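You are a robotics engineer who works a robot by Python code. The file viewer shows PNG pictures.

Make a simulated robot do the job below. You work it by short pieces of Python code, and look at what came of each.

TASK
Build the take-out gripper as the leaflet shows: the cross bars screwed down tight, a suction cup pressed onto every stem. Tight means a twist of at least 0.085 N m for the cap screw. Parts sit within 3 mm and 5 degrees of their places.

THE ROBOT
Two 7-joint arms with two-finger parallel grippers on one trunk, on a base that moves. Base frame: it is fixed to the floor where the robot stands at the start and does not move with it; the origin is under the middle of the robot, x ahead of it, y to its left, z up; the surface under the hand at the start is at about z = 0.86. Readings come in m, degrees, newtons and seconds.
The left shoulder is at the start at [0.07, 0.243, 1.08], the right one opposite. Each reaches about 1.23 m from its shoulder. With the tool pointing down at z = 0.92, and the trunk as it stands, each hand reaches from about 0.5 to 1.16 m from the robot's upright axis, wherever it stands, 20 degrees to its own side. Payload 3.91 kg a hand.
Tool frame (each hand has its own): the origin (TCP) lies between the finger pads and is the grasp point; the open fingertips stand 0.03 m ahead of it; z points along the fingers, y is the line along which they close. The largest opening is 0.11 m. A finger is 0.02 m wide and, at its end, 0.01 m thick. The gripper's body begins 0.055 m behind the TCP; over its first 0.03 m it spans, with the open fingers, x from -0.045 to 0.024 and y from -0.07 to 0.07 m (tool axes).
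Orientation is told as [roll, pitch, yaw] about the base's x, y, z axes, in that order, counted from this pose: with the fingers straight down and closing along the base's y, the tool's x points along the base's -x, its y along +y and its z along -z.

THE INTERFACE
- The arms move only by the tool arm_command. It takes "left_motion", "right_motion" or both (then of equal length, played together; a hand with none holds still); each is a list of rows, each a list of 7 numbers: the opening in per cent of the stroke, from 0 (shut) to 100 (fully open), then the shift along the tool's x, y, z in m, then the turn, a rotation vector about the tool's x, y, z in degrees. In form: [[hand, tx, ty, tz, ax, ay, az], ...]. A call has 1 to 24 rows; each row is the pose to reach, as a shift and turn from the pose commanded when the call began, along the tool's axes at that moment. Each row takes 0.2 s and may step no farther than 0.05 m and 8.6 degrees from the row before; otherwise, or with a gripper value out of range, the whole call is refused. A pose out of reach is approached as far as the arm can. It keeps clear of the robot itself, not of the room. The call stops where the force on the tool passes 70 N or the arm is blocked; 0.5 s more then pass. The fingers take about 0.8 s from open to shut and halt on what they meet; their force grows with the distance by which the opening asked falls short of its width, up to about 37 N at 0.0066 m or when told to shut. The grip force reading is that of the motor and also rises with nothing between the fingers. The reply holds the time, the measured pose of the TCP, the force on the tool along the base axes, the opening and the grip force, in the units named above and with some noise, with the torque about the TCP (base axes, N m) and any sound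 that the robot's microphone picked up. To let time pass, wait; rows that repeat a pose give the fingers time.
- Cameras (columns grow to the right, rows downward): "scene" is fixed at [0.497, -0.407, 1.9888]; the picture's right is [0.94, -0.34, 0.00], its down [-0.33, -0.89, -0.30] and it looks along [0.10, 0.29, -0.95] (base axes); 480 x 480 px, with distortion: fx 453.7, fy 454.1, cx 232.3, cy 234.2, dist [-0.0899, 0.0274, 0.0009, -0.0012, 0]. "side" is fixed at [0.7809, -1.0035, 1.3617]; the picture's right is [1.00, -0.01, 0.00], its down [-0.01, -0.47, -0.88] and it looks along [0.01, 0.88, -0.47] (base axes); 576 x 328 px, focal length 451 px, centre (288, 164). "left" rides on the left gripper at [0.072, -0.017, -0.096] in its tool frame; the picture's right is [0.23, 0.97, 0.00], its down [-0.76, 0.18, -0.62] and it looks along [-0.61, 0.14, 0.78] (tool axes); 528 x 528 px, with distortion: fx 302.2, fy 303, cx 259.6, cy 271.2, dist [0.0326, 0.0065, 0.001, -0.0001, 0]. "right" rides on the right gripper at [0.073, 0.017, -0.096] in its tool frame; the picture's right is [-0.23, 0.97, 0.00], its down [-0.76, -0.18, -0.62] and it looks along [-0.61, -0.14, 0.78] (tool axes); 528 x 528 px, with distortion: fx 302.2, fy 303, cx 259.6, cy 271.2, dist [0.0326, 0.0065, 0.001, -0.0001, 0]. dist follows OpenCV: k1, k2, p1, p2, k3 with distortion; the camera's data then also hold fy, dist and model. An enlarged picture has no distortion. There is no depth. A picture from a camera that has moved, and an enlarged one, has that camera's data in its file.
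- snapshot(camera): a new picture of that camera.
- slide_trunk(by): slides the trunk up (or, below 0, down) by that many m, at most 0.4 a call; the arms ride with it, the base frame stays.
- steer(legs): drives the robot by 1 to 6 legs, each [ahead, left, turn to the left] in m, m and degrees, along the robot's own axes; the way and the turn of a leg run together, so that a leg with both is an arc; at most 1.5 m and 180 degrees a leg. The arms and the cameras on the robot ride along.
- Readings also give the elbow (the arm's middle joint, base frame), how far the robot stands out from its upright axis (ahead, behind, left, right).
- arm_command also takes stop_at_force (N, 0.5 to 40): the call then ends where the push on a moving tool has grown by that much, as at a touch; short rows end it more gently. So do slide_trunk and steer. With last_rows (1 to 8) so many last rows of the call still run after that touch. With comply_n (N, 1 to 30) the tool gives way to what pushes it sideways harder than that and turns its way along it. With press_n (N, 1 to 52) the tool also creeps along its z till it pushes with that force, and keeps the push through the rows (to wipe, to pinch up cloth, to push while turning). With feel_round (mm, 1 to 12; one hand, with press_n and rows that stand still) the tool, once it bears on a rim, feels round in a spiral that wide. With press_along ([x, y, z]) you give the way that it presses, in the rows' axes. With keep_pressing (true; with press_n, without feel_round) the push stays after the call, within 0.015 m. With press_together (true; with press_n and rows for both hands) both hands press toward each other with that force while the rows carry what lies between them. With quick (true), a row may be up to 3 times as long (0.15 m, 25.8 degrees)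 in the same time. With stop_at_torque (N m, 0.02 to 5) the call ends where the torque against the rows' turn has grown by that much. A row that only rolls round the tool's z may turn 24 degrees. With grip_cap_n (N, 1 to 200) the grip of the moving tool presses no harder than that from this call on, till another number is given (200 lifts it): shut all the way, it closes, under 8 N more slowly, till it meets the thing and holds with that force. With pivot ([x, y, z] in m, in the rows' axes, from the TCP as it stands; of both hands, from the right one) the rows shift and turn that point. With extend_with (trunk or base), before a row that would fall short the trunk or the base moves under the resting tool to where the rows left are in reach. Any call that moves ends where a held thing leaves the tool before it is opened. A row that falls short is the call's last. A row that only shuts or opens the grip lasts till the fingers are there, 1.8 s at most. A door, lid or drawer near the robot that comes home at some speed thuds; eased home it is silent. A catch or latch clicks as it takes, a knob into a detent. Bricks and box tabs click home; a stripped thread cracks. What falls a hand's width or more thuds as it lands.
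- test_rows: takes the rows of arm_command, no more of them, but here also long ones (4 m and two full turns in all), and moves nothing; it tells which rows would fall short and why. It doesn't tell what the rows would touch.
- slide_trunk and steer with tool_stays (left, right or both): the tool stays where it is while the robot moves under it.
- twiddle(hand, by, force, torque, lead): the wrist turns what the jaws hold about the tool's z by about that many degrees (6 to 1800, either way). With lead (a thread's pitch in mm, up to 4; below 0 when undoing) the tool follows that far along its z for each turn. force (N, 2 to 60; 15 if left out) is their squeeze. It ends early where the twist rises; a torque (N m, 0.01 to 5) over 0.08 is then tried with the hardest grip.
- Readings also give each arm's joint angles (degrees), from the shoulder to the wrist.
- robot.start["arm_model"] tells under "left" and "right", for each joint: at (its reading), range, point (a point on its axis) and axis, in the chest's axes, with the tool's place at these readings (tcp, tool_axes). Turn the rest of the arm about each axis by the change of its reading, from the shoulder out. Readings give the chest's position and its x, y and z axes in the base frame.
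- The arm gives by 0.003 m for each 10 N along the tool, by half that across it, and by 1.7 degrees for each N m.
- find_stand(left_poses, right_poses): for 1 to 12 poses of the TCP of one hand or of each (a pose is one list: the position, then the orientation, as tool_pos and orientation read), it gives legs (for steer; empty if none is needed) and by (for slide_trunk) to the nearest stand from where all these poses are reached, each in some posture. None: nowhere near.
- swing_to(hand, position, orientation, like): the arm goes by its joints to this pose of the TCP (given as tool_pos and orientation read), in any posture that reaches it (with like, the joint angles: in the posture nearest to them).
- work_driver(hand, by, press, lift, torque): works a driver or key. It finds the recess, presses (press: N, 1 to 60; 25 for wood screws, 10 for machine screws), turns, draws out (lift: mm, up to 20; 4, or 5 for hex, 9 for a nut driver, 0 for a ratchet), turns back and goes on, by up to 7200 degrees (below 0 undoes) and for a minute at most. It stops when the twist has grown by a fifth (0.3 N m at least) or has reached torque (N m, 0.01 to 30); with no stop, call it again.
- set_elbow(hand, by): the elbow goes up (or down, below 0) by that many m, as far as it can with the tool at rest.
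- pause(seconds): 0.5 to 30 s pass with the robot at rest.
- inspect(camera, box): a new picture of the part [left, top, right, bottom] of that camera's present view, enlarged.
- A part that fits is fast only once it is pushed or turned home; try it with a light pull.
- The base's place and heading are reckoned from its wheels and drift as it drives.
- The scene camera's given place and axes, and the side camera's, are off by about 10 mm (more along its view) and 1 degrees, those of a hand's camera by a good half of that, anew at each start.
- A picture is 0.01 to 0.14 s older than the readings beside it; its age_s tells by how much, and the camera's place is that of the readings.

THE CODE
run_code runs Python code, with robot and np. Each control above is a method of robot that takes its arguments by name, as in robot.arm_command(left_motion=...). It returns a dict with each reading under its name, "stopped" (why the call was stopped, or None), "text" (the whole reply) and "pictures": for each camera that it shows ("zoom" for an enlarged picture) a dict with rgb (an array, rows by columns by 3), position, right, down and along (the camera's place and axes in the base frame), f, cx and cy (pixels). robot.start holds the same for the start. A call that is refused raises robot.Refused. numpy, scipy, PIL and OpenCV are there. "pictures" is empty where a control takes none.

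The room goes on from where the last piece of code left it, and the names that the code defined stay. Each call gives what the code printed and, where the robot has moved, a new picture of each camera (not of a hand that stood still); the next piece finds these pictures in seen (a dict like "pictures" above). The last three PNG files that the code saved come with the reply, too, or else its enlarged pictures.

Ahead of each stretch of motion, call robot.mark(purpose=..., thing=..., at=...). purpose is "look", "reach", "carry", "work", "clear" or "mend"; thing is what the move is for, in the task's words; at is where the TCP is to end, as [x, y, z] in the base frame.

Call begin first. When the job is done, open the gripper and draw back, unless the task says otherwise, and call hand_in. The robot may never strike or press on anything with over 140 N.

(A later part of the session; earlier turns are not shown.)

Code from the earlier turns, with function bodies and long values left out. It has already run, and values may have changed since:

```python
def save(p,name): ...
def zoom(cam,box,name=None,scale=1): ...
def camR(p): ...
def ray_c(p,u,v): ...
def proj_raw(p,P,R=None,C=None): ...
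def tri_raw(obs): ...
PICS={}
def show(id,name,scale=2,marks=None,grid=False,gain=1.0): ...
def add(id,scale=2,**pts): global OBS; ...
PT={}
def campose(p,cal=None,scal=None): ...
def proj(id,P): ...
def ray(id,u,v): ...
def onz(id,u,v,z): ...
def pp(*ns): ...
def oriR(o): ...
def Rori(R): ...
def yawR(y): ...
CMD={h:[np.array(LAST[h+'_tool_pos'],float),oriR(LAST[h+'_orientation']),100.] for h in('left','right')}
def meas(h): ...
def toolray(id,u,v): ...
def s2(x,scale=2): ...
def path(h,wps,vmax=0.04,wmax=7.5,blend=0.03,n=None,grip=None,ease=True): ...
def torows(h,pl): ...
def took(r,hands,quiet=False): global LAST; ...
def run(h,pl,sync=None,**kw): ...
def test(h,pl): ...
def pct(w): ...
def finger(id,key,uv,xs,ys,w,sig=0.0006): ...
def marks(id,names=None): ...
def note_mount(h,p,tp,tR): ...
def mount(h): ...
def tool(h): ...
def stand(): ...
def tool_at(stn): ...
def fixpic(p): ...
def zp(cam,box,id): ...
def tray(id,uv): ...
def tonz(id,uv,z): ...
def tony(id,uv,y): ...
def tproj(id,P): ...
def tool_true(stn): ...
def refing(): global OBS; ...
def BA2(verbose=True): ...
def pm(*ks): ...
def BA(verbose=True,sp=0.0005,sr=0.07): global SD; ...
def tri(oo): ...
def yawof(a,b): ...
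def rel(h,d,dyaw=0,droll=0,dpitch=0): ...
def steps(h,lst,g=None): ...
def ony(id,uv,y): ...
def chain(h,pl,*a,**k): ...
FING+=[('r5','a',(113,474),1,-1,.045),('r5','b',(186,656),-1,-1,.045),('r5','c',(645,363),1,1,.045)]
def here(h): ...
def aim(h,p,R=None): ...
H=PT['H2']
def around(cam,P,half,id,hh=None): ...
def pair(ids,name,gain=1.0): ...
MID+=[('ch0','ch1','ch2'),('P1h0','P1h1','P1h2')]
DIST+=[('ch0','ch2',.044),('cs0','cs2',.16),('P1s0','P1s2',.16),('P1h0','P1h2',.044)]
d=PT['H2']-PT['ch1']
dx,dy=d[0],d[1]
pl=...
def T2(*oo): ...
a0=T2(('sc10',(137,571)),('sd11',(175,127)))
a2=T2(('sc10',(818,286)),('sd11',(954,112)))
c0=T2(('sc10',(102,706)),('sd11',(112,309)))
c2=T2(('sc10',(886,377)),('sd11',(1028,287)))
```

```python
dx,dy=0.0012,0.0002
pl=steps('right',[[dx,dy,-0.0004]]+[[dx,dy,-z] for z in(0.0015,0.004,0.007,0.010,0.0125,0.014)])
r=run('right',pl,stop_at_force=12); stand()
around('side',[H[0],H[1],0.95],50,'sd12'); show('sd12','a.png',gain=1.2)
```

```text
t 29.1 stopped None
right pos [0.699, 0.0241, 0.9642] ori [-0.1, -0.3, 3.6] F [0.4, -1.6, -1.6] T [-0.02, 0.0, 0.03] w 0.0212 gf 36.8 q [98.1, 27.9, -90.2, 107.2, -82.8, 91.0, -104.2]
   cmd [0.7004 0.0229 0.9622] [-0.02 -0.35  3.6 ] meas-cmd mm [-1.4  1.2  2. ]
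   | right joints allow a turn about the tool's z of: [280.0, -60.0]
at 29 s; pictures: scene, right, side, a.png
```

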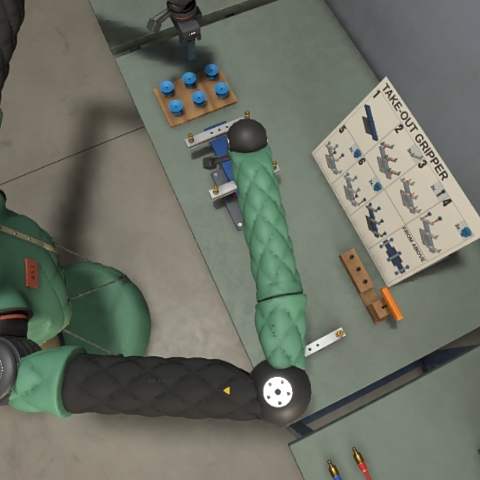

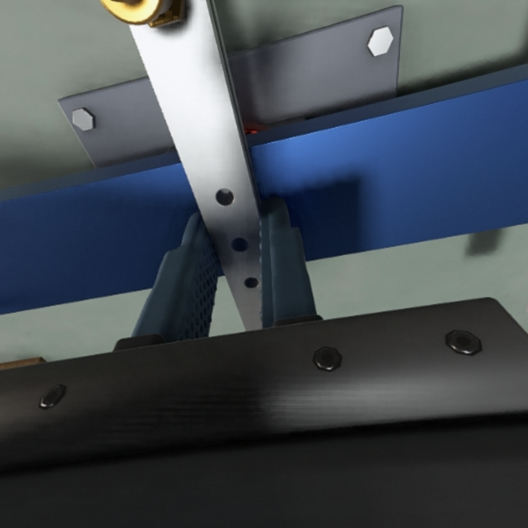

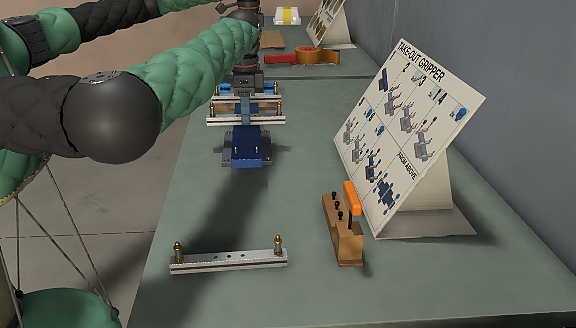

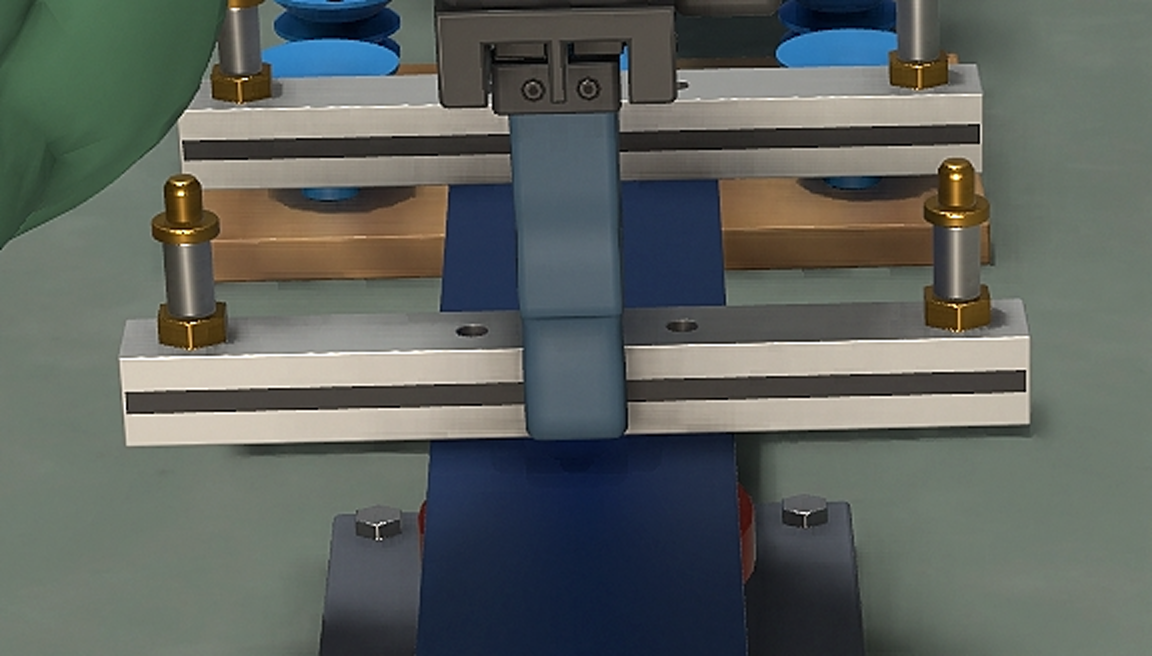

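```python
pl=steps('right',[[0,0,-0.0015],[0,0,-0.0022]])
r=run('right',pl,stop_at_force=8)
b=PT['Bh1'].copy(); yB=yawof(PT['Bs0'],PT['Bs2']); print(yB)
robot.mark(purpose='clear',thing='cross bar on the middle dowels',at=[0.70,0.0,1.02])
c=CMD['right'][0].copy()
pl=steps('right',[[0,0,0]],g=pct(0.038))
pl=chain('right',pl,[([c[0],c[1],1.02],None,0.025),([b[0],b[1]+0.09,1.02],yB,0.06),([b[0]+0.001,b[1],0.953],yB)],grip=pct(0.045),vmax=0.042)
k=4
r=run('right',pl[:1]) if False else None
robot.mark(purpose='reach',thing='cross bar (last one on the bench)',at=[float(b[0]),float(b[1]),0.894])
r=run('right',pl); stand()
zp('right',[165,125,365,325],'r11'); show('r11','a.png',gain=1.3); pm('r11')
```

```text
t 29.8 stopped None
right pos [0.7008, 0.0246, 0.9625] ori [-0.1, -0.3, 3.6] F [1.6, -1.0, 3.6] T [-0.04, 0.02, 0.02] w 0.0212 gf 37.3 q [98.0, 27.9, -90.2, 107.2, -82.9, 90.9, -104.2]
   cmd [0.7004 0.0229 0.96  ] [-0.02 -0.35  3.6 ] meas-cmd mm [0.4 1.7 2.5]
   | right joints allow a turn about the tool's z of: [280.0, -60.0]
5.497307441028855
t 35.1 stopped None
right pos [0.6984, -0.4123, 0.955] ori [0.1, -0.1, 5.2] F [0.0, 0.0, 0.3] T [-0.02, 0.03, 0.03] w 0.0441 gf 0.0 q [95.4, 68.1, -88.5, 111.7, -86.0, 94.9, -141.4]
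   cmd [ 0.6996 -0.4152  0.953 ] [0.  0.  5.5] meas-cmd mm [-1.2  2.9  2. ]
   | right joints allow a turn about the tool's z of: [310.0, -30.0]
r11 [('Bc2l', 638, 902), ('Bc2r', 493, 927), ('Bh0', 341, 106), ('Bh1', 397, 307), ('Bh2', 445, 481), ('Bs2', 553, 1026)]
at 35 s; pictures: scene, right, side, a.png
```

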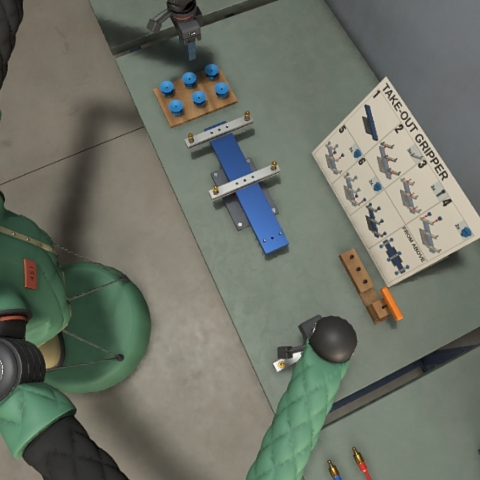

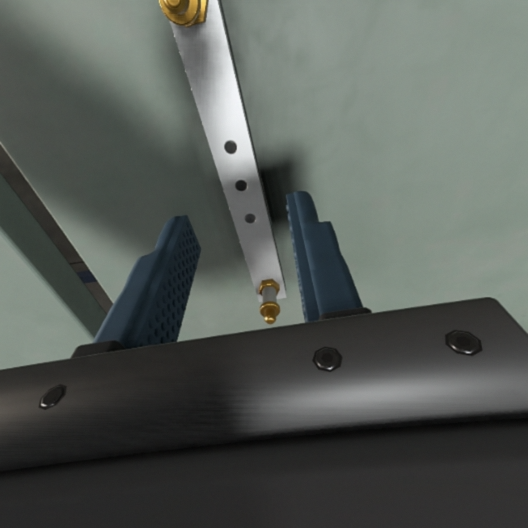

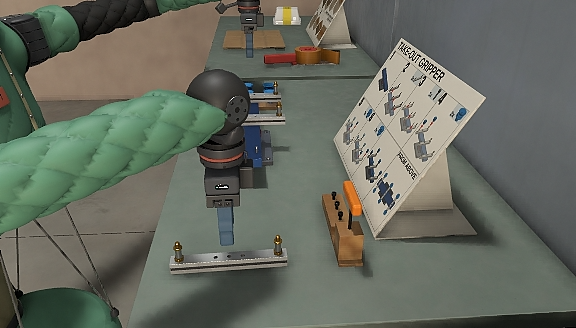

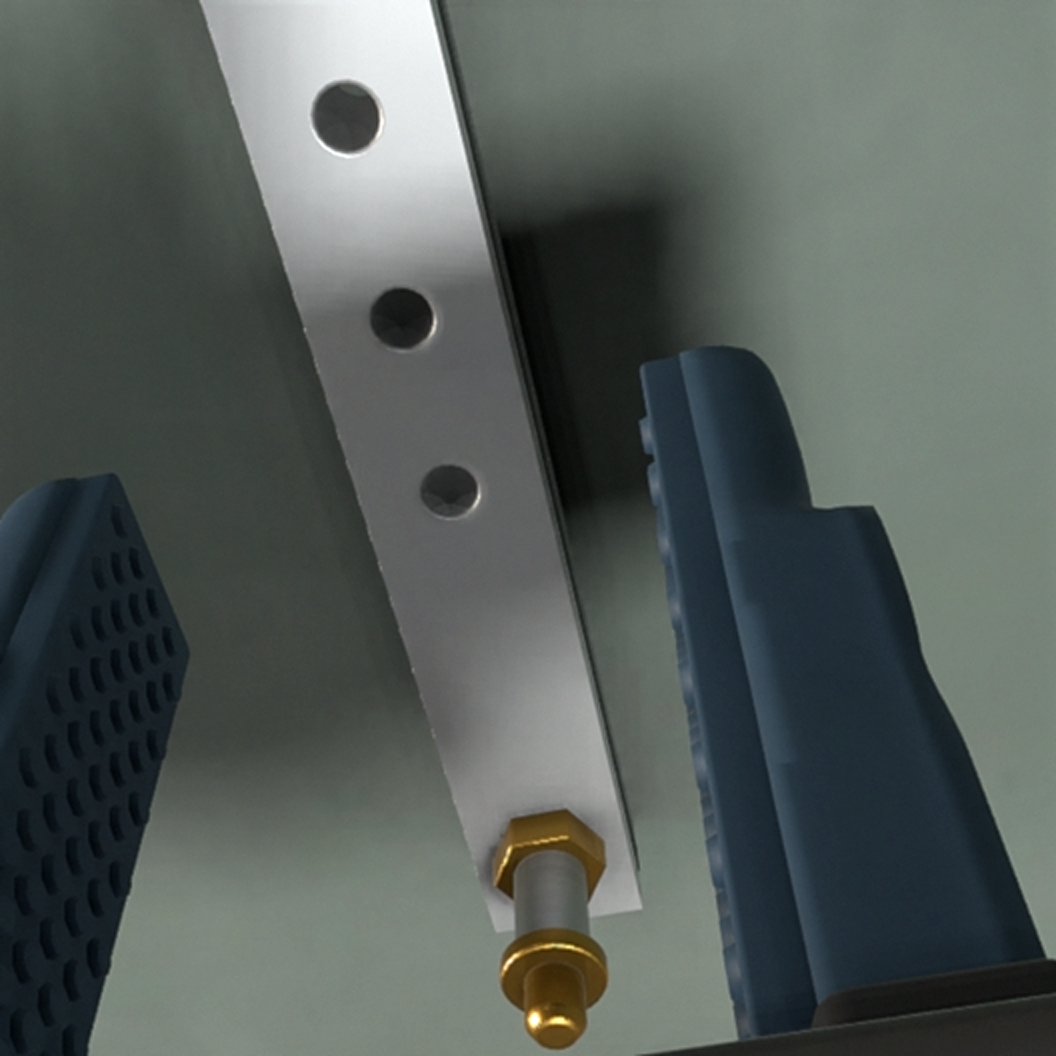

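```python
add('r11',Bh0=(348,118),Bh1=(404,318.5),Bh2=(451,491.5),Bs2=(557,1031),Bc2l=(641,909),Bc2r=(496,933))
BA(False); tp,tR=here('right'); print(tp,Rori(tR),PT['Bh1'],CMD['right'][0])
b=PT['Bh1'].copy()
g=([b[0]+0.0005,b[1]-0.0018,b[2]+0.0155-0.0015],oriR([-0.1,-0.1,yB+0.15]))
pl=path('right',[g],vmax=0.02,grip=pct(0.034)); pl+=[(pl[-1][0],pl[-1][1],0)]
r=run('right',pl); stand()
H=PT['H3']
robot.mark(purpose='carry',thing='cross bar onto the right dowels of the beam',at=[float(H[0]),float(H[1]),0.964])
def settle(pl,h,dz=0.004):
    "lift the end by dz and finish with two short straight rows"
    p,R,g=pl[-1]; return pl+[(p-[0,0,dz*.7],R,g),(p-[0,0,dz],R,g)]
pl=path('right',[([b[0],b[1]+0.005,1.0],yB,0.05),([H[0],H[1]-0.0014,1.01],3.6,0.025),([H[0],H[1]-0.0014,0.985],oriR([0,-0.1,3.6]))],vmax=0.04)
r=run('right',settle(pl,'right')); stand()
around('scene',[H[0],H[1],0.97],42,'sc11'); around('side',[H[0],H[1],0.965],56,'sd13'); zp('right',[160,140,320,300],'r12')
show('sc11','a.png',gain=1.2); show('sd13','b.png',gain=1.2); show('r12','c.png',gain=1.3)
```

```text
[ 0.6983 -0.4131  0.955 ] [ 0.1071 -0.096   5.2069] [ 0.6992 -0.415   0.8788] [ 0.6996 -0.4152  0.953 ]
t 37.2 stopped None
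right pos [0.6981, -0.4139, 0.8961] ori [-0.2, -0.3, 5.6] F [-0.5, 0.1, 0.2] T [0.03, -0.12, -0.01] w 0.0212 gf 36.9 q [90.9, 68.5, -89.7, 112.3, -89.9, 90.5, -141.9]
   cmd [ 0.6997 -0.4168  0.8928] [-0.1  -0.1   5.65] meas-cmd mm [-1.6  2.9  3.3]
   | right joints allow a turn about the tool's z of: [310.0, -30.0]
t 40.9 stopped None
right pos [0.7088, -0.1336, 0.9835] ori [-0.1, 0.2, 3.7] F [-0.4, 0.1, -1.2] T [0.02, -0.02, -0.01] w 0.0212 gf 37.1 q [96.6, 43.4, -87.3, 112.0, -83.2, 94.8, -114.8]
   cmd [ 0.7109 -0.137   0.981 ] [ 0.  -0.1  3.6] meas-cmd mm [-2.1  3.4  2.5]
   | right joints allow a turn about the tool's z of: [290.0, -50.0]
at 41 s; pictures: scene, right, side, a.png, b.png, c.png
```

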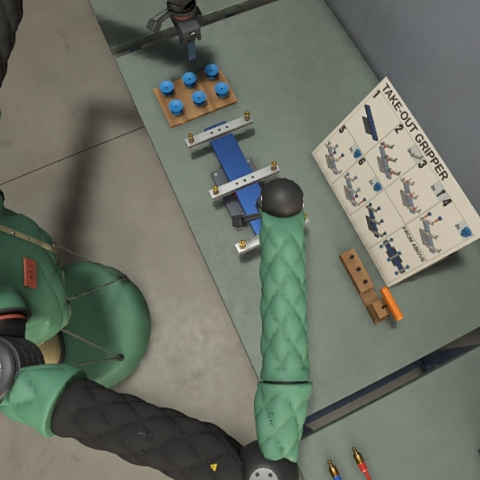

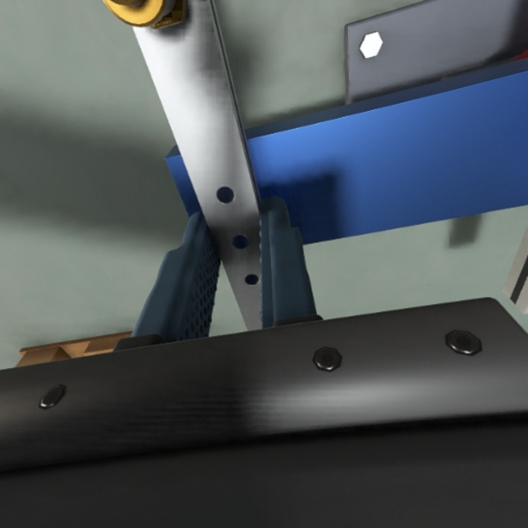

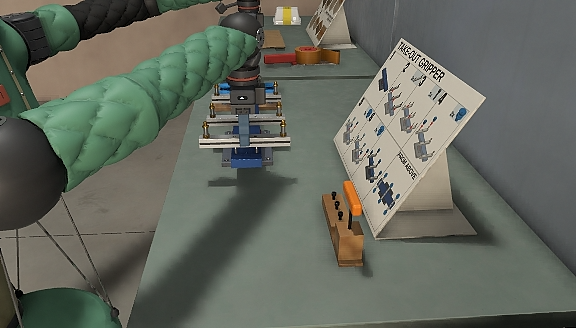

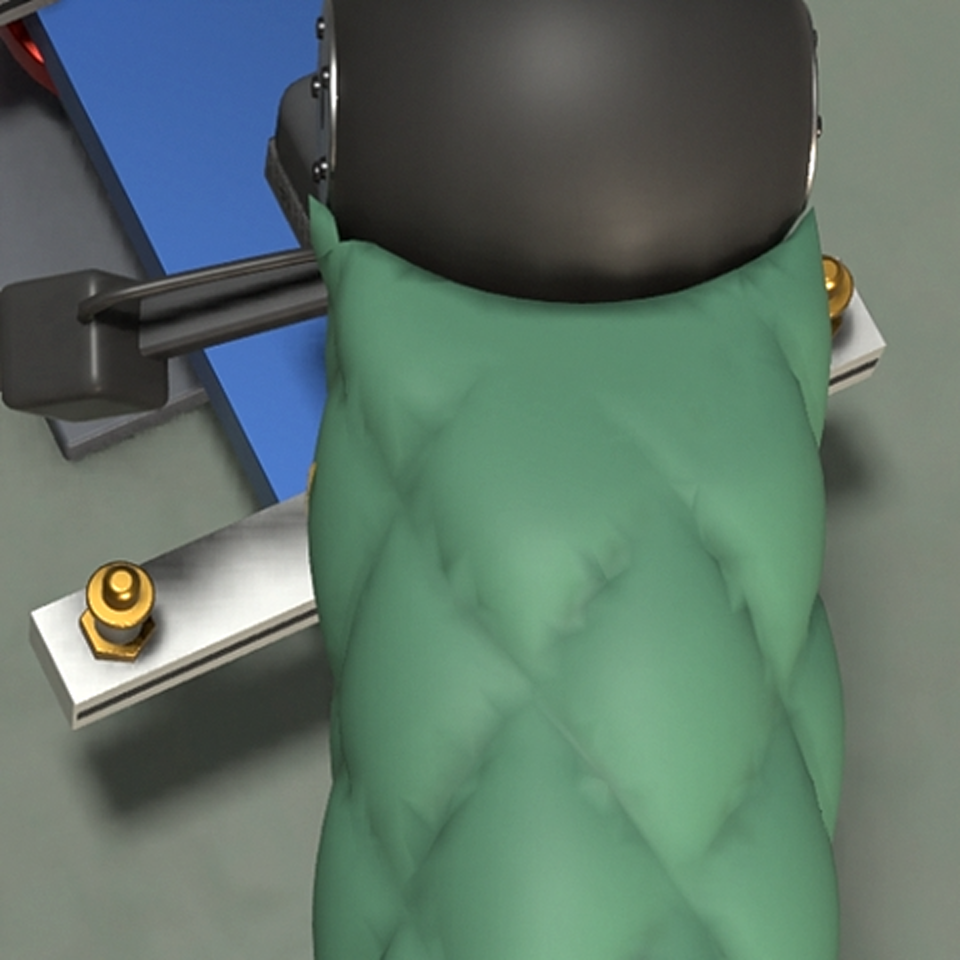

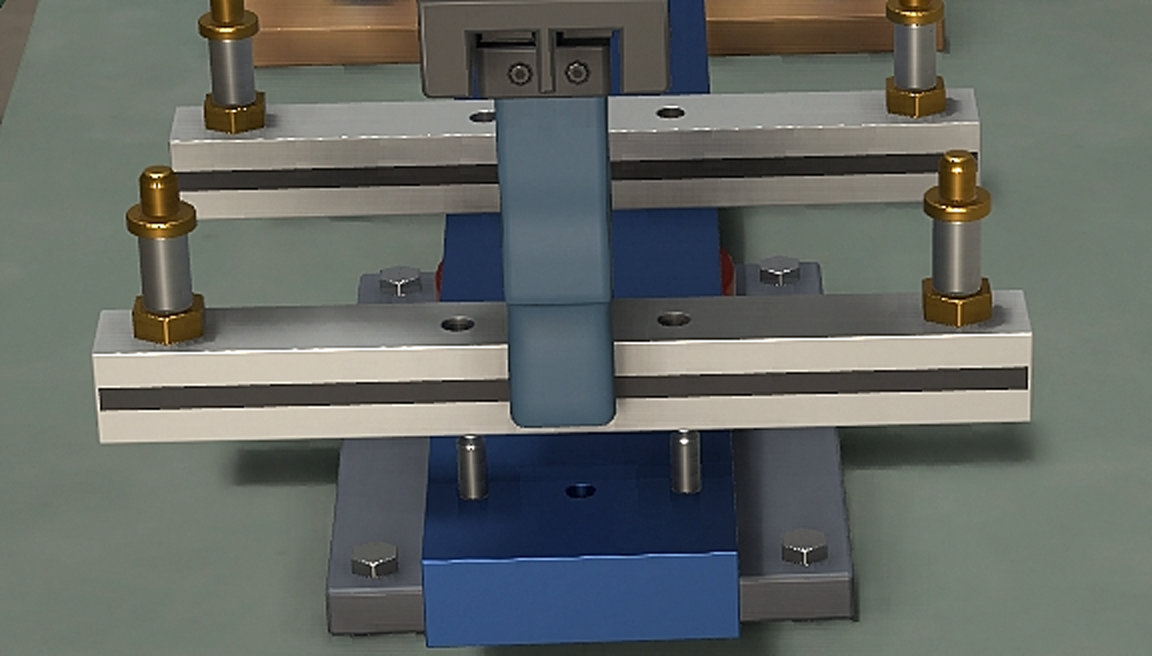

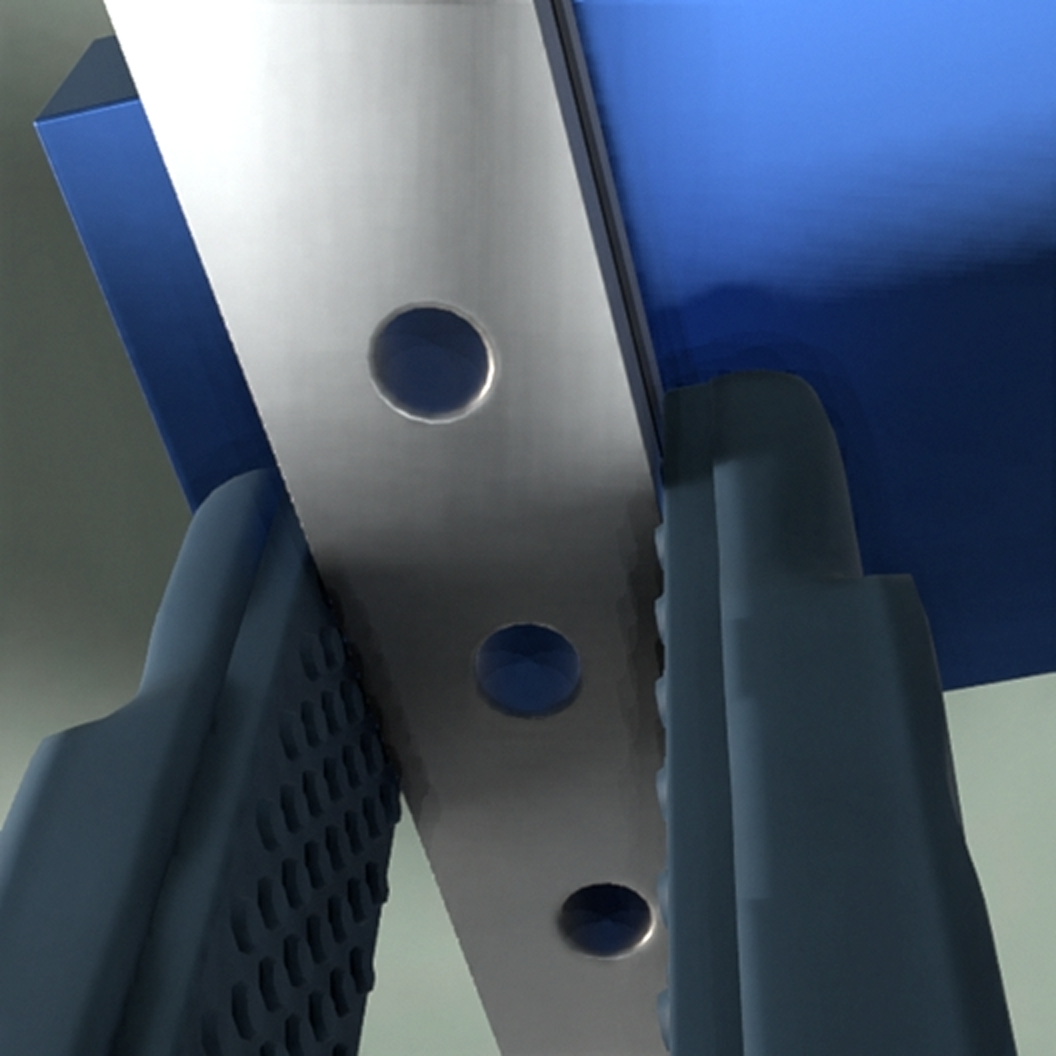

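```python
add('sc11',bc0l=(31,612),bc0r=(74,705),bc2r=(887,344),bs0=(120,579))
add('sd13',bc0l=(101,311),bc0r=(92,354),bc2l=(1023,290),bc2r=(1033,333),bs0=(156,171),bs2=(957,155),bh0=(457.5,323.5),bh2=(673.5,319))
add('r12',bh0=(433,362.5),bh1=(528.5,670),bh2=(607,921),K3n=(35,123))
MID+=[('bh0','bh1','bh2')]; DIST+=[('bh0','bh2',.044),('bs0','bs2',.16)]
PT['bh1']=onz('r12',*s2((528.5,670)),0.967)
BA(); pp('bh0','bh1','bh2','bs0','bc0l','bc0r','bc2r','H3')
print('yaw bar',yawof(PT['bh0'],PT['bh2']),yawof(PT['bc0r'],PT['bc2r']),'beam',yawof(PT['H3'],PT['H1'])-90)
tp,tR=here('right'); print(tp,Rori(tR),tR.T@(PT['bh1']-tp),tp-CMD['right'][0])
```

```text
cost 59.5 nres 723 npar 394
scene [ 3.   1.4 -6.5] [0.06 0.34 0.7 ] sd [1.3 1.3 0.7] [0.06 0.06 0.04]
side [1.5 2.5 8.1] [ 0.26  0.4  -0.2 ] sd [0.8 0.5 0.6] [0.02 0.04 0.04]
left [-1.5  4.1  0.3] [ 0.24  0.99 -0.19] sd [0.3 0.3 0.3] [0.08 0.08 0.06]
right [6.9 2.1 4. ] [-0.02  0.61 -0.49] sd [0.3 0.3 0.3] [0.1  0.11 0.07]
big []
{'beam': 0.9287, 'dow': 0.9426, 'bolt': 0.8746, 'bar': 0.8788, 'stem': 0.9138, 'cup': 0.9016, 'scr': 0.8955, 'W': 0.8803, 'pbar': 0.9489, 'pstem': 0.9834}
bh0 [ 0.6875 -0.1357  0.9669] [0.3 0.3 0.4]
bh1 [ 0.7095 -0.1342  0.9667] [0.3 0.3 0.4]
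bh2 [ 0.7314 -0.1328  0.9666] [0.3 0.3 0.4]
bs0 [ 0.6296 -0.139   1.0018] [0.3 0.4 0.5]
bc0l [ 0.6142 -0.1296  0.9671] [0.3 0.4 0.5]
bc0r [ 0.6156 -0.1514  0.9673] [0.3 0.4 0.5]
bc2r [ 0.8048 -0.1385  0.9659] [0.3 0.4 0.5]
H3 [ 0.711  -0.1356  0.9288] [0.3 0.3 0.4]
yaw bar 3.8411236785204923 3.9003499417698504 beam 3.5512540091708615
[ 0.7083 -0.1343  0.9832] [-0.1056  0.1497  3.7277] [-0.0013  0.      0.0165] [-0.0027  0.0027  0.0022]
at 41 s; pictures: none, as the robot has not moved
```

```python
dx,dy=0.0013,-0.0014
pl=steps('right',[([dx,dy,-0.0005],-.3,0,-.35),([dx,dy,-0.0015],-.3,0,-.35)]+[([dx,dy,-z],-.3,0,-.35) for z in(0.003,0.005,0.008,0.012,0.016,0.0185,0.020)])
r=run('right',pl,stop_at_force=10); stand()
around('side',[H[0],H[1],0.95],56,'sd14'); show('sd14','a.png',gain=1.2)
print([2*proj('sd14',PT[n]+[dx,dy,0.9488-PT[n][2]])+.5 for n in('bc0r','bc2r')])
```

```text
t 42.9 stopped None
right pos [0.7101, -0.1357, 0.9646] ori [0.1, -0.4, 3.4] F [1.8, 2.7, 5.1] T [-0.03, 0.09, 0.04] w 0.0212 gf 37.1 q [95.3, 43.8, -87.7, 112.4, -85.0, 93.4, -114.6]
   cmd [ 0.7122 -0.1384  0.961 ] [-0.02 -0.45  3.3 ] meas-cmd mm [-2.1  2.7  3.6]
   | right joints allow a turn about the tool's z of: [290.0, -50.0]
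[array([104.712 , 368.6124]), array([1038.7043,  339.7666])]
at 43 s; pictures: scene, right, side, a.png
```

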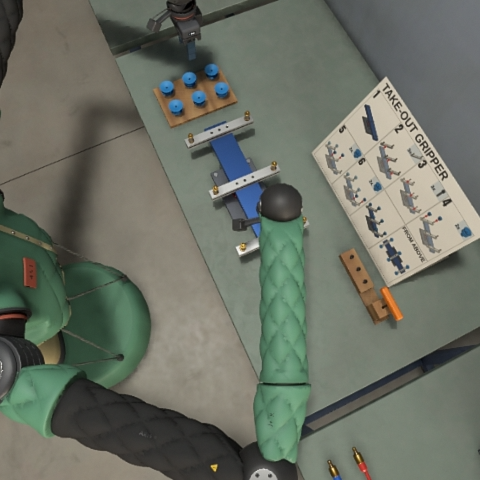

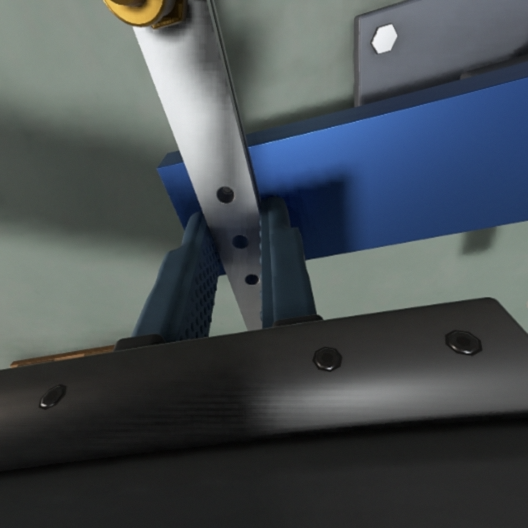

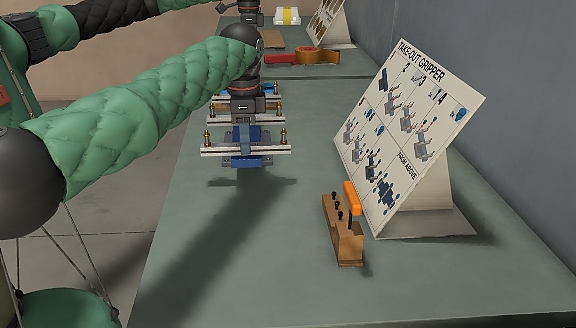

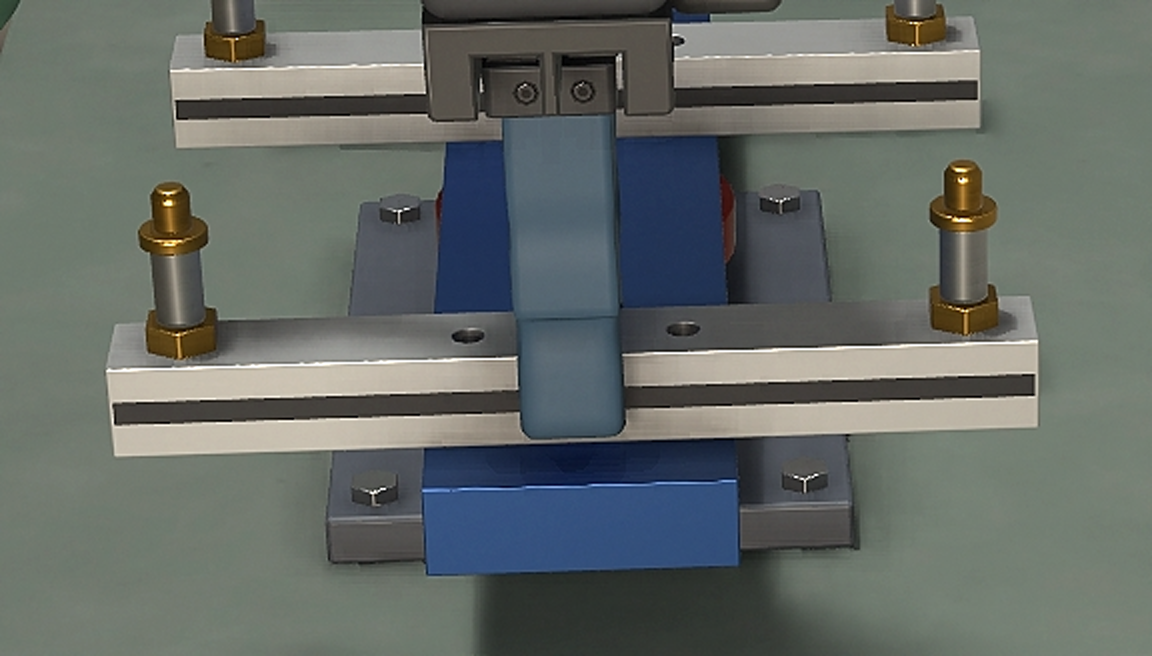

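```python
CMD['right'][0]=CMD['right'][0]+np.array([-0.0022,0.0027,0.0022])
s=PT['S1'].copy(); c=CMD['right'][0].copy()
robot.mark(purpose='clear',thing='cross bar on the right dowels',at=[float(c[0]),float(c[1]),1.0])
pl=steps('right',[[0,0,0.0005]],g=pct(0.036))
r=run('right',pl)
robot.mark(purpose='reach',thing='cap screw (first in the holder)',at=[float(s[0]),float(s[1]),float(s[2]+0.025)])
pl=path('right',[([c[0],c[1],1.025],None,0.03),([s[0],s[1],1.0],3.5,0.04),([s[0],s[1],0.942],3.5)],grip=(pct(0.024),0.35,0.8))
r=run('right',settle(pl,'right')); stand()
zp('right',[170,130,310,270],'r13'); show('r13','a.png',gain=1.5); pm('r13')
around('scene',PT['H2'],42,'sc12'); show('sc12','b.png',gain=1.2)
around('side',[0.705,-0.03,0.965],62,'sd15'); show('sd15','c.png',gain=1.2)
```

```text
t 44.4 stopped None
right pos [0.7119, -0.1374, 0.9633] ori [0.0, -0.4, 3.1] F [0.2, -0.8, -0.1] T [0.01, 0.01, -0.02] w 0.0365 gf 0.1 q [95.1, 43.8, -87.8, 112.2, -85.2, 93.4, -114.5]
   cmd [ 0.71   -0.1357  0.9637] [-0.02 -0.45  3.3 ] meas-cmd mm [ 1.9 -1.7 -0.4]
   | right joints allow a turn about the tool's z of: [290.0, -50.0]
t 47.0 stopped None
right pos [0.889, -0.2472, 0.9382] ori [0.0, 0.3, 3.3] F [0.2, 0.9, 0.3] T [-0.02, -0.02, 0.01] w 0.0241 gf 0.1 q [92.5, 41.5, -88.4, 86.2, -88.6, 93.2, -138.6]
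   cmd [ 0.8881 -0.245   0.938 ] [0.  0.  3.5] meas-cmd mm [ 0.9 -2.2  0.2]
   | right joints allow a turn about the tool's z of: [310.0, -30.0]
r13 [('S1', 583, 586), ('S2', 81, 689), ('W1f', 913, 679), ('W1n', 816, 147)]
at 47 s; pictures: scene, right, side, a.png, b.png, c.png
```

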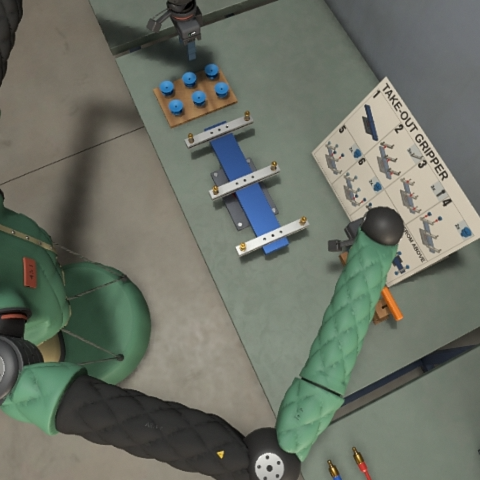

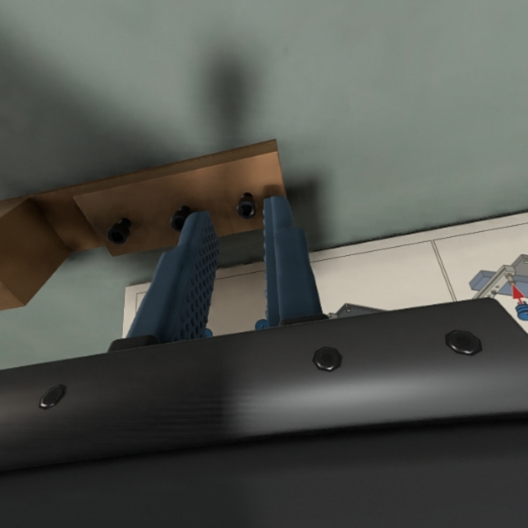

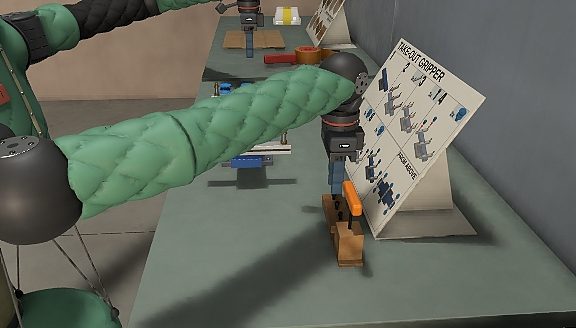

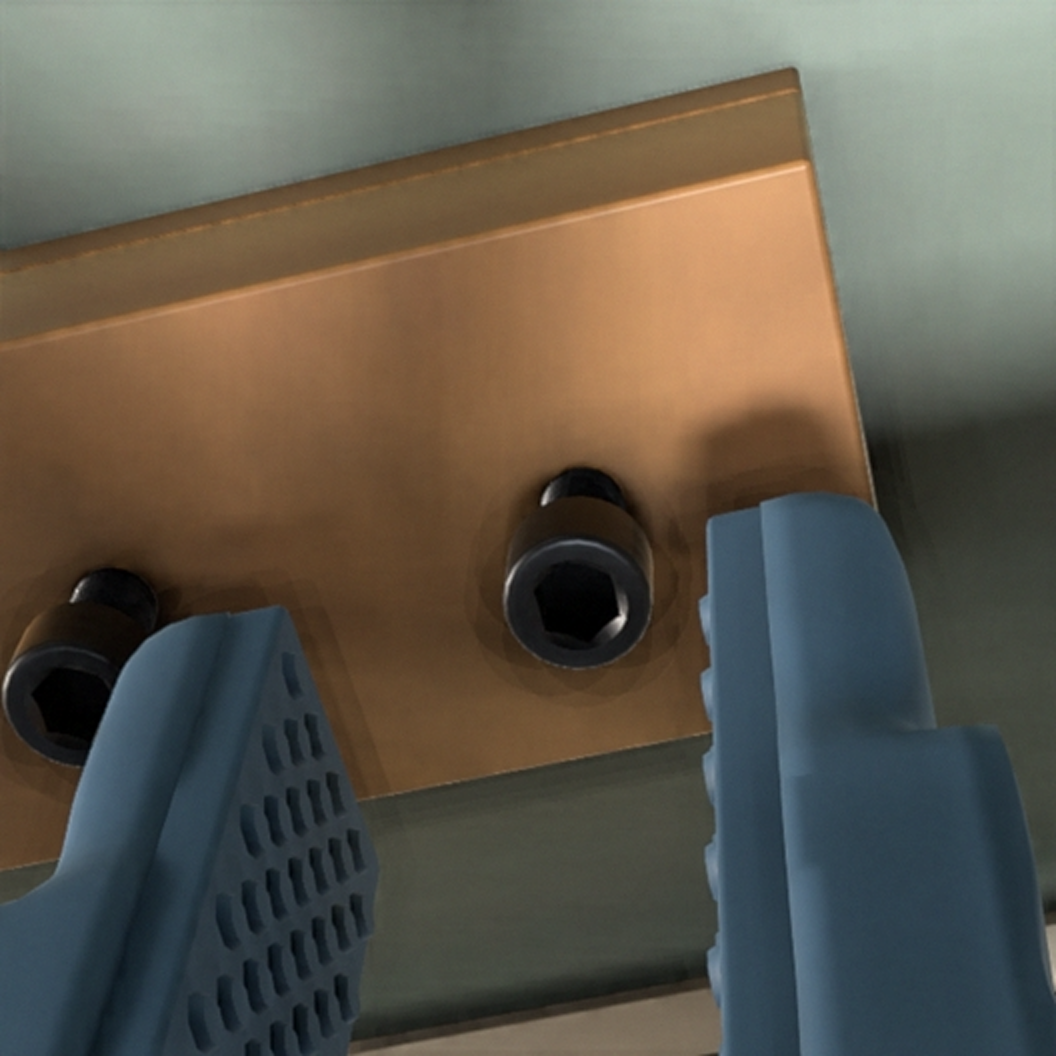

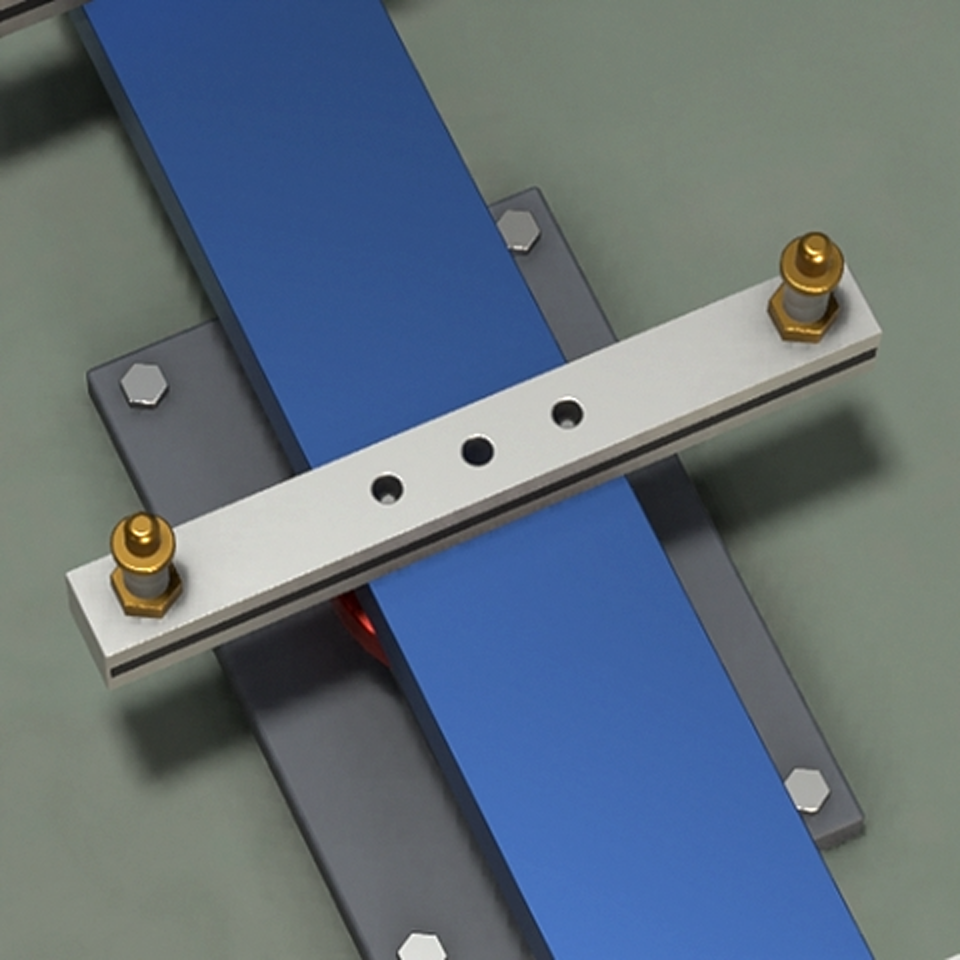

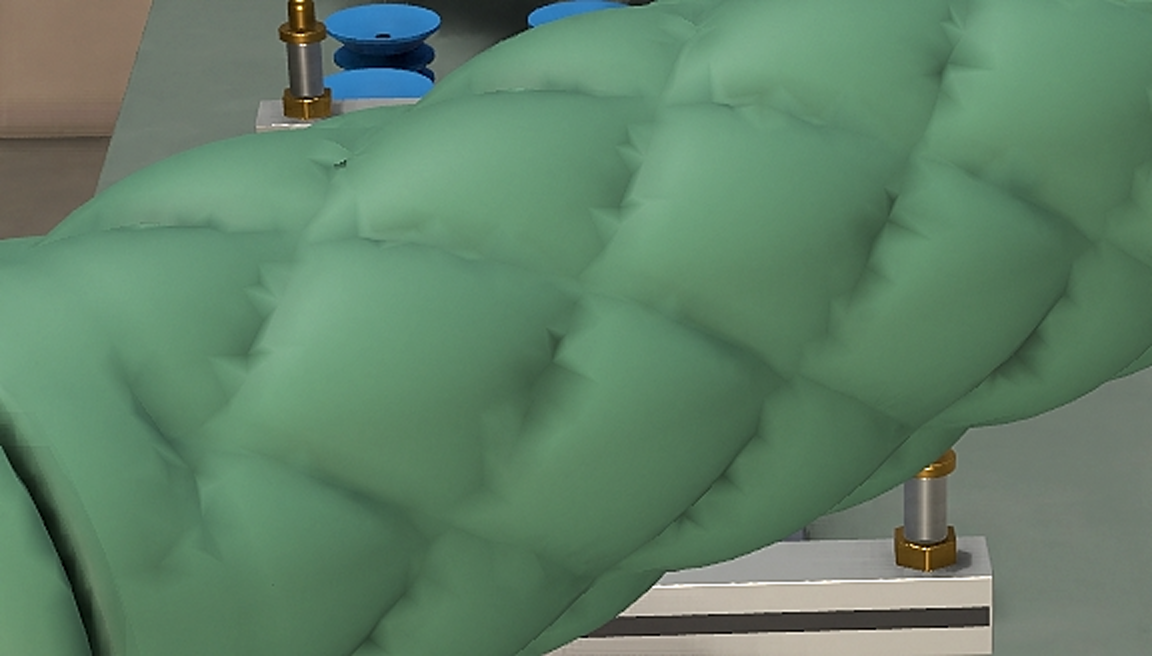

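```python
add('r13',S1=(577.5,603),W1n=(809,162))
add('sc12',P2h0=(387.5,488),P2h1=(477.5,450.5),P2h2=(567.5,413),P2s0=(140,525),P2s2=(814,244))
FING+=[('r13','a',(287,606),1,-1,.024),('r13','b',(379,873),-1,-1,.024),('r13','c',(706,518),1,1,.024)]
def refing2():
    refing()
    for k,p in PICS.items():
        if k[0]=='T': p['stn']=('T',0)
refing2()
around('scene',PT['H3'],42,'sc13'); show('sc13','a.png',gain=1.2)
around('side',PT['S1']+[0,0,0.005],48,'sd16'); show('sd16','b.png',gain=1.5)
zp('right',[70,180,160,270],'r14'); show('r14','c.png',gain=1.6)
```

```text
at 47 s; pictures: a.png, b.png, c.png
```

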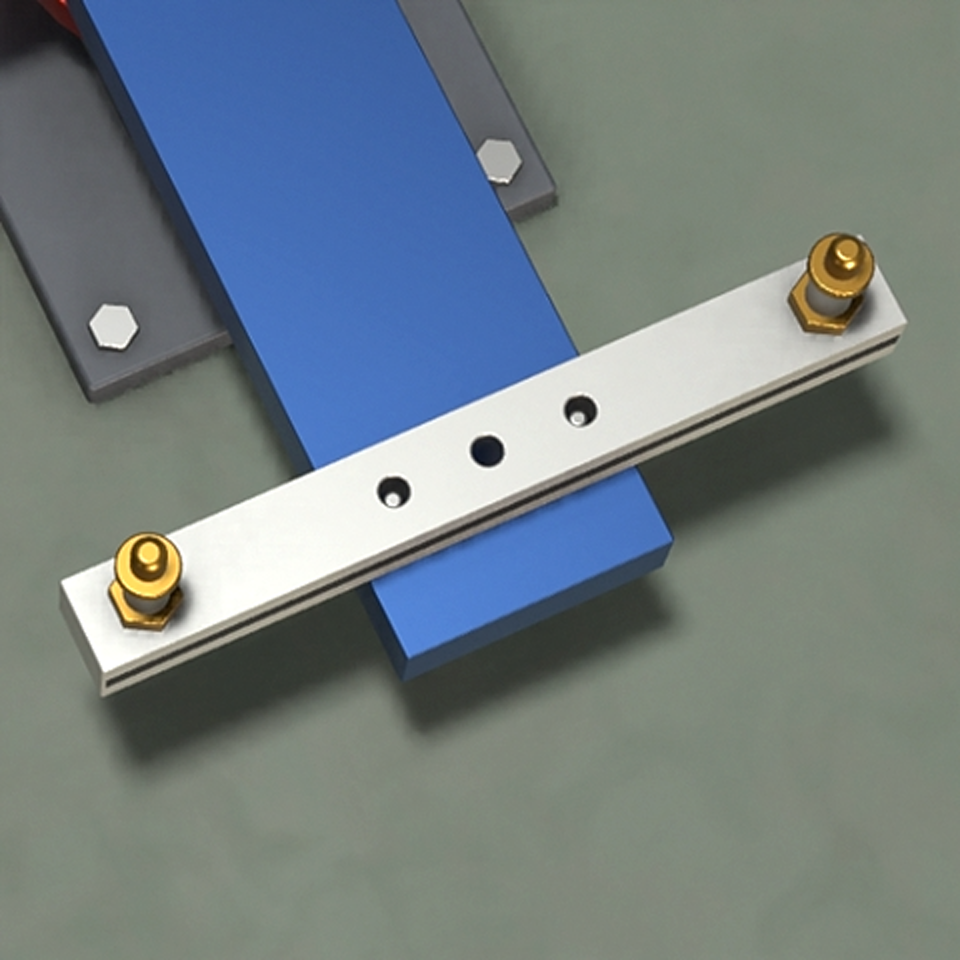

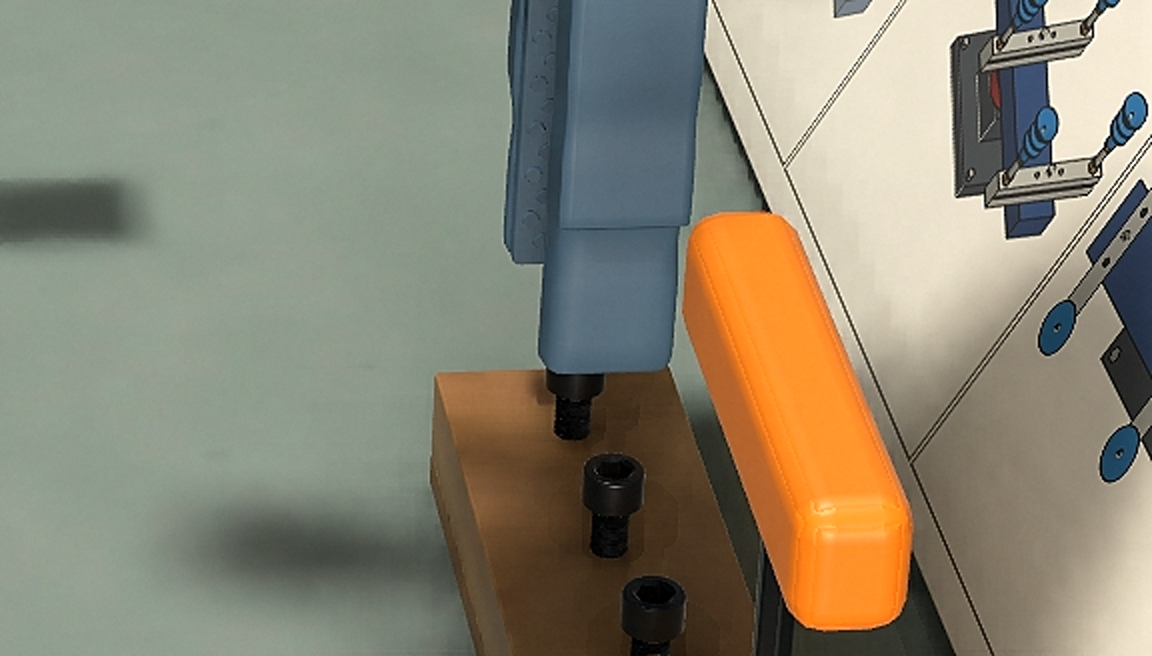

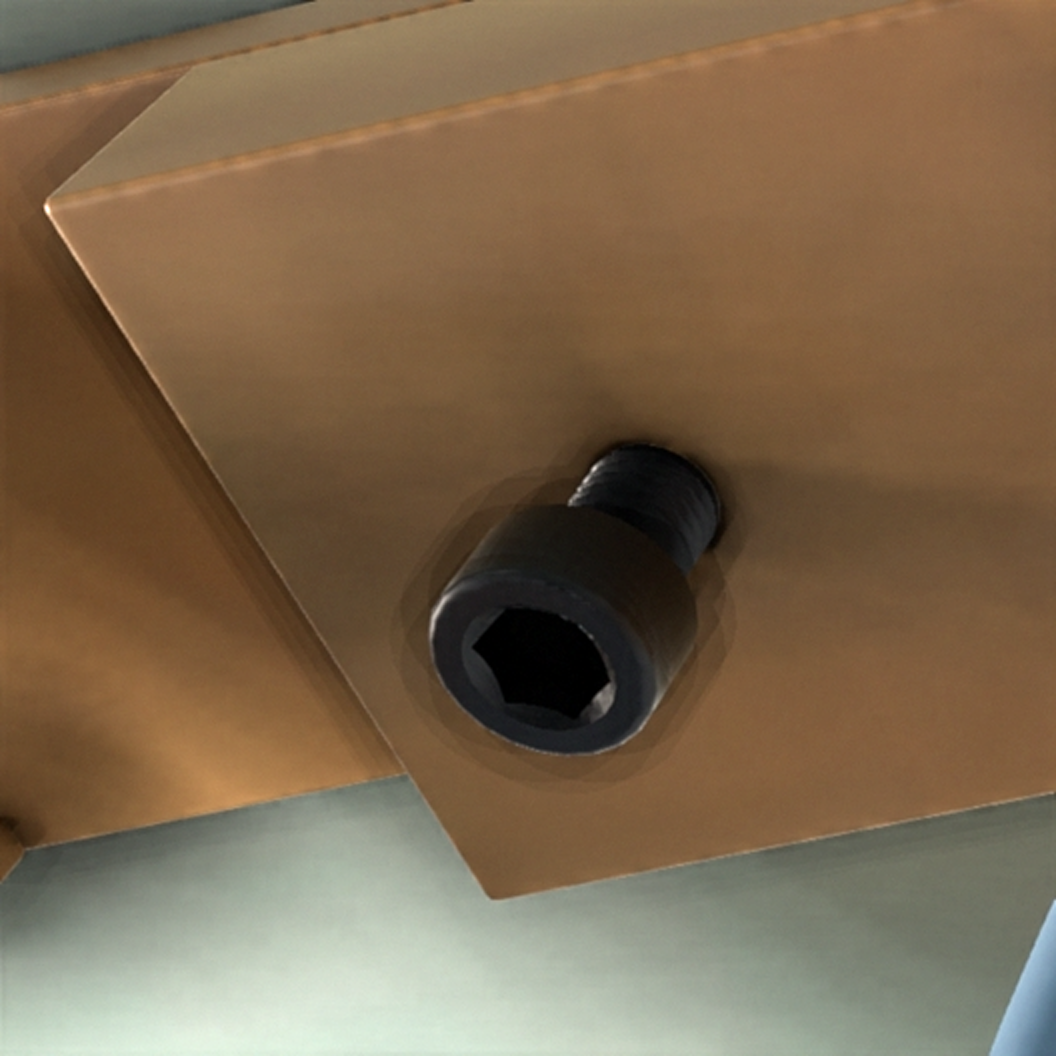

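```python
add('sc13',P3h0=(394,492),P3h1=(487,451.5),P3h2=(580.5,411),P3s0=(148,550),P3s2=(847,250))
add('r14',S3=(542,664),W3n=(44,206),W3f=(494,901))
for p in('P2','P3'): MID.append((p+'h0',p+'h1',p+'h2')); DIST+=[(p+'s0',p+'s2',.16),(p+'h0',p+'h2',.044)]
BA(); pp('S1','S2','S3','P1h1','P2h1','P3h1','H1','H2','H3','P1s0','P1s2','P2s0','P2s2','P3s0','P3s2')
tp,tR=here('right'); print(tp,Rori(tR),'screw in tool',tR.T@(PT['S1']-tp),tp-CMD['right'][0])
for nm,q in dict(tipc=(0,-.022,.03),a=(.01,-.022,.03),b=(-.01,-.022,.03),c=(.01,.012,.03)).items(): print(nm,2*proj('sd16',tp+tR@np.array(q))+.5)
```

```text
cost 63.8 nres 794 npar 439
scene [ 3.   1.3 -6.7] [0.06 0.35 0.7 ] sd [1.3 1.3 0.6] [0.06 0.06 0.04]
side [1.6 2.5 8. ] [ 0.26  0.4  -0.21] sd [0.8 0.5 0.6] [0.02 0.04 0.04]
left [-1.5  4.1  0.3] [ 0.23  0.99 -0.2 ] sd [0.3 0.3 0.3] [0.08 0.08 0.06]
right [6.9 2.  4.1] [-0.05  0.62 -0.49] sd [0.3 0.3 0.3] [0.09 0.1  0.07]
big []
{'beam': 0.9288, 'dow': 0.9426, 'bolt': 0.8746, 'bar': 0.8789, 'stem': 0.9138, 'cup': 0.9016, 'scr': 0.8956, 'W': 0.8805, 'pbar': 0.9489, 'pstem': 0.9834}
S1 [ 0.8883 -0.245   0.8956] [0.3 0.3 0.4]
S2 [ 0.8905 -0.2799  0.8956] [0.3 0.3 0.4]
S3 [ 0.8927 -0.3148  0.8955] [0.3 0.3 0.4]
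P1h1 [0.6914 0.1833 0.9489] [0.3 0.4 0.5]
P2h1 [0.701  0.0242 0.9489] [0.3 0.3 0.5]
P3h1 [ 0.7108 -0.1361  0.9489] [0.3 0.3 0.5]
H1 [0.6913 0.1837 0.9288] [0.3 0.3 0.4]
H2 [0.7012 0.024  0.9288] [0.3 0.3 0.4]
H3 [ 0.7111 -0.1357  0.9288] [0.3 0.3 0.4]
P1s0 [0.6115 0.1788 0.9834] [0.3 0.5 0.5]
P1s2 [0.7712 0.1887 0.9834] [0.3 0.4 0.4]
P2s0 [0.6207 0.0193 0.9834] [0.3 0.4 0.5]
P2s2 [0.7804 0.0294 0.9834] [0.3 0.4 0.5]
P3s0 [ 0.6309 -0.14    0.9834] [0.3 0.4 0.5]
P3s2 [ 0.7906 -0.1311  0.9834] [0.3 0.4 0.5]
[ 0.889  -0.2474  0.9374] [-0.022   0.291   3.3367] screw in tool [0.0003 0.0025 0.0418] [ 0.0009 -0.0025 -0.0006]
tipc [608.1161 370.8518]
a [545.8812 372.7111]
b [670.2466 368.9956]
c [512.8045 264.454 ]
at 47 s; pictures: none, as the robot has not moved
```

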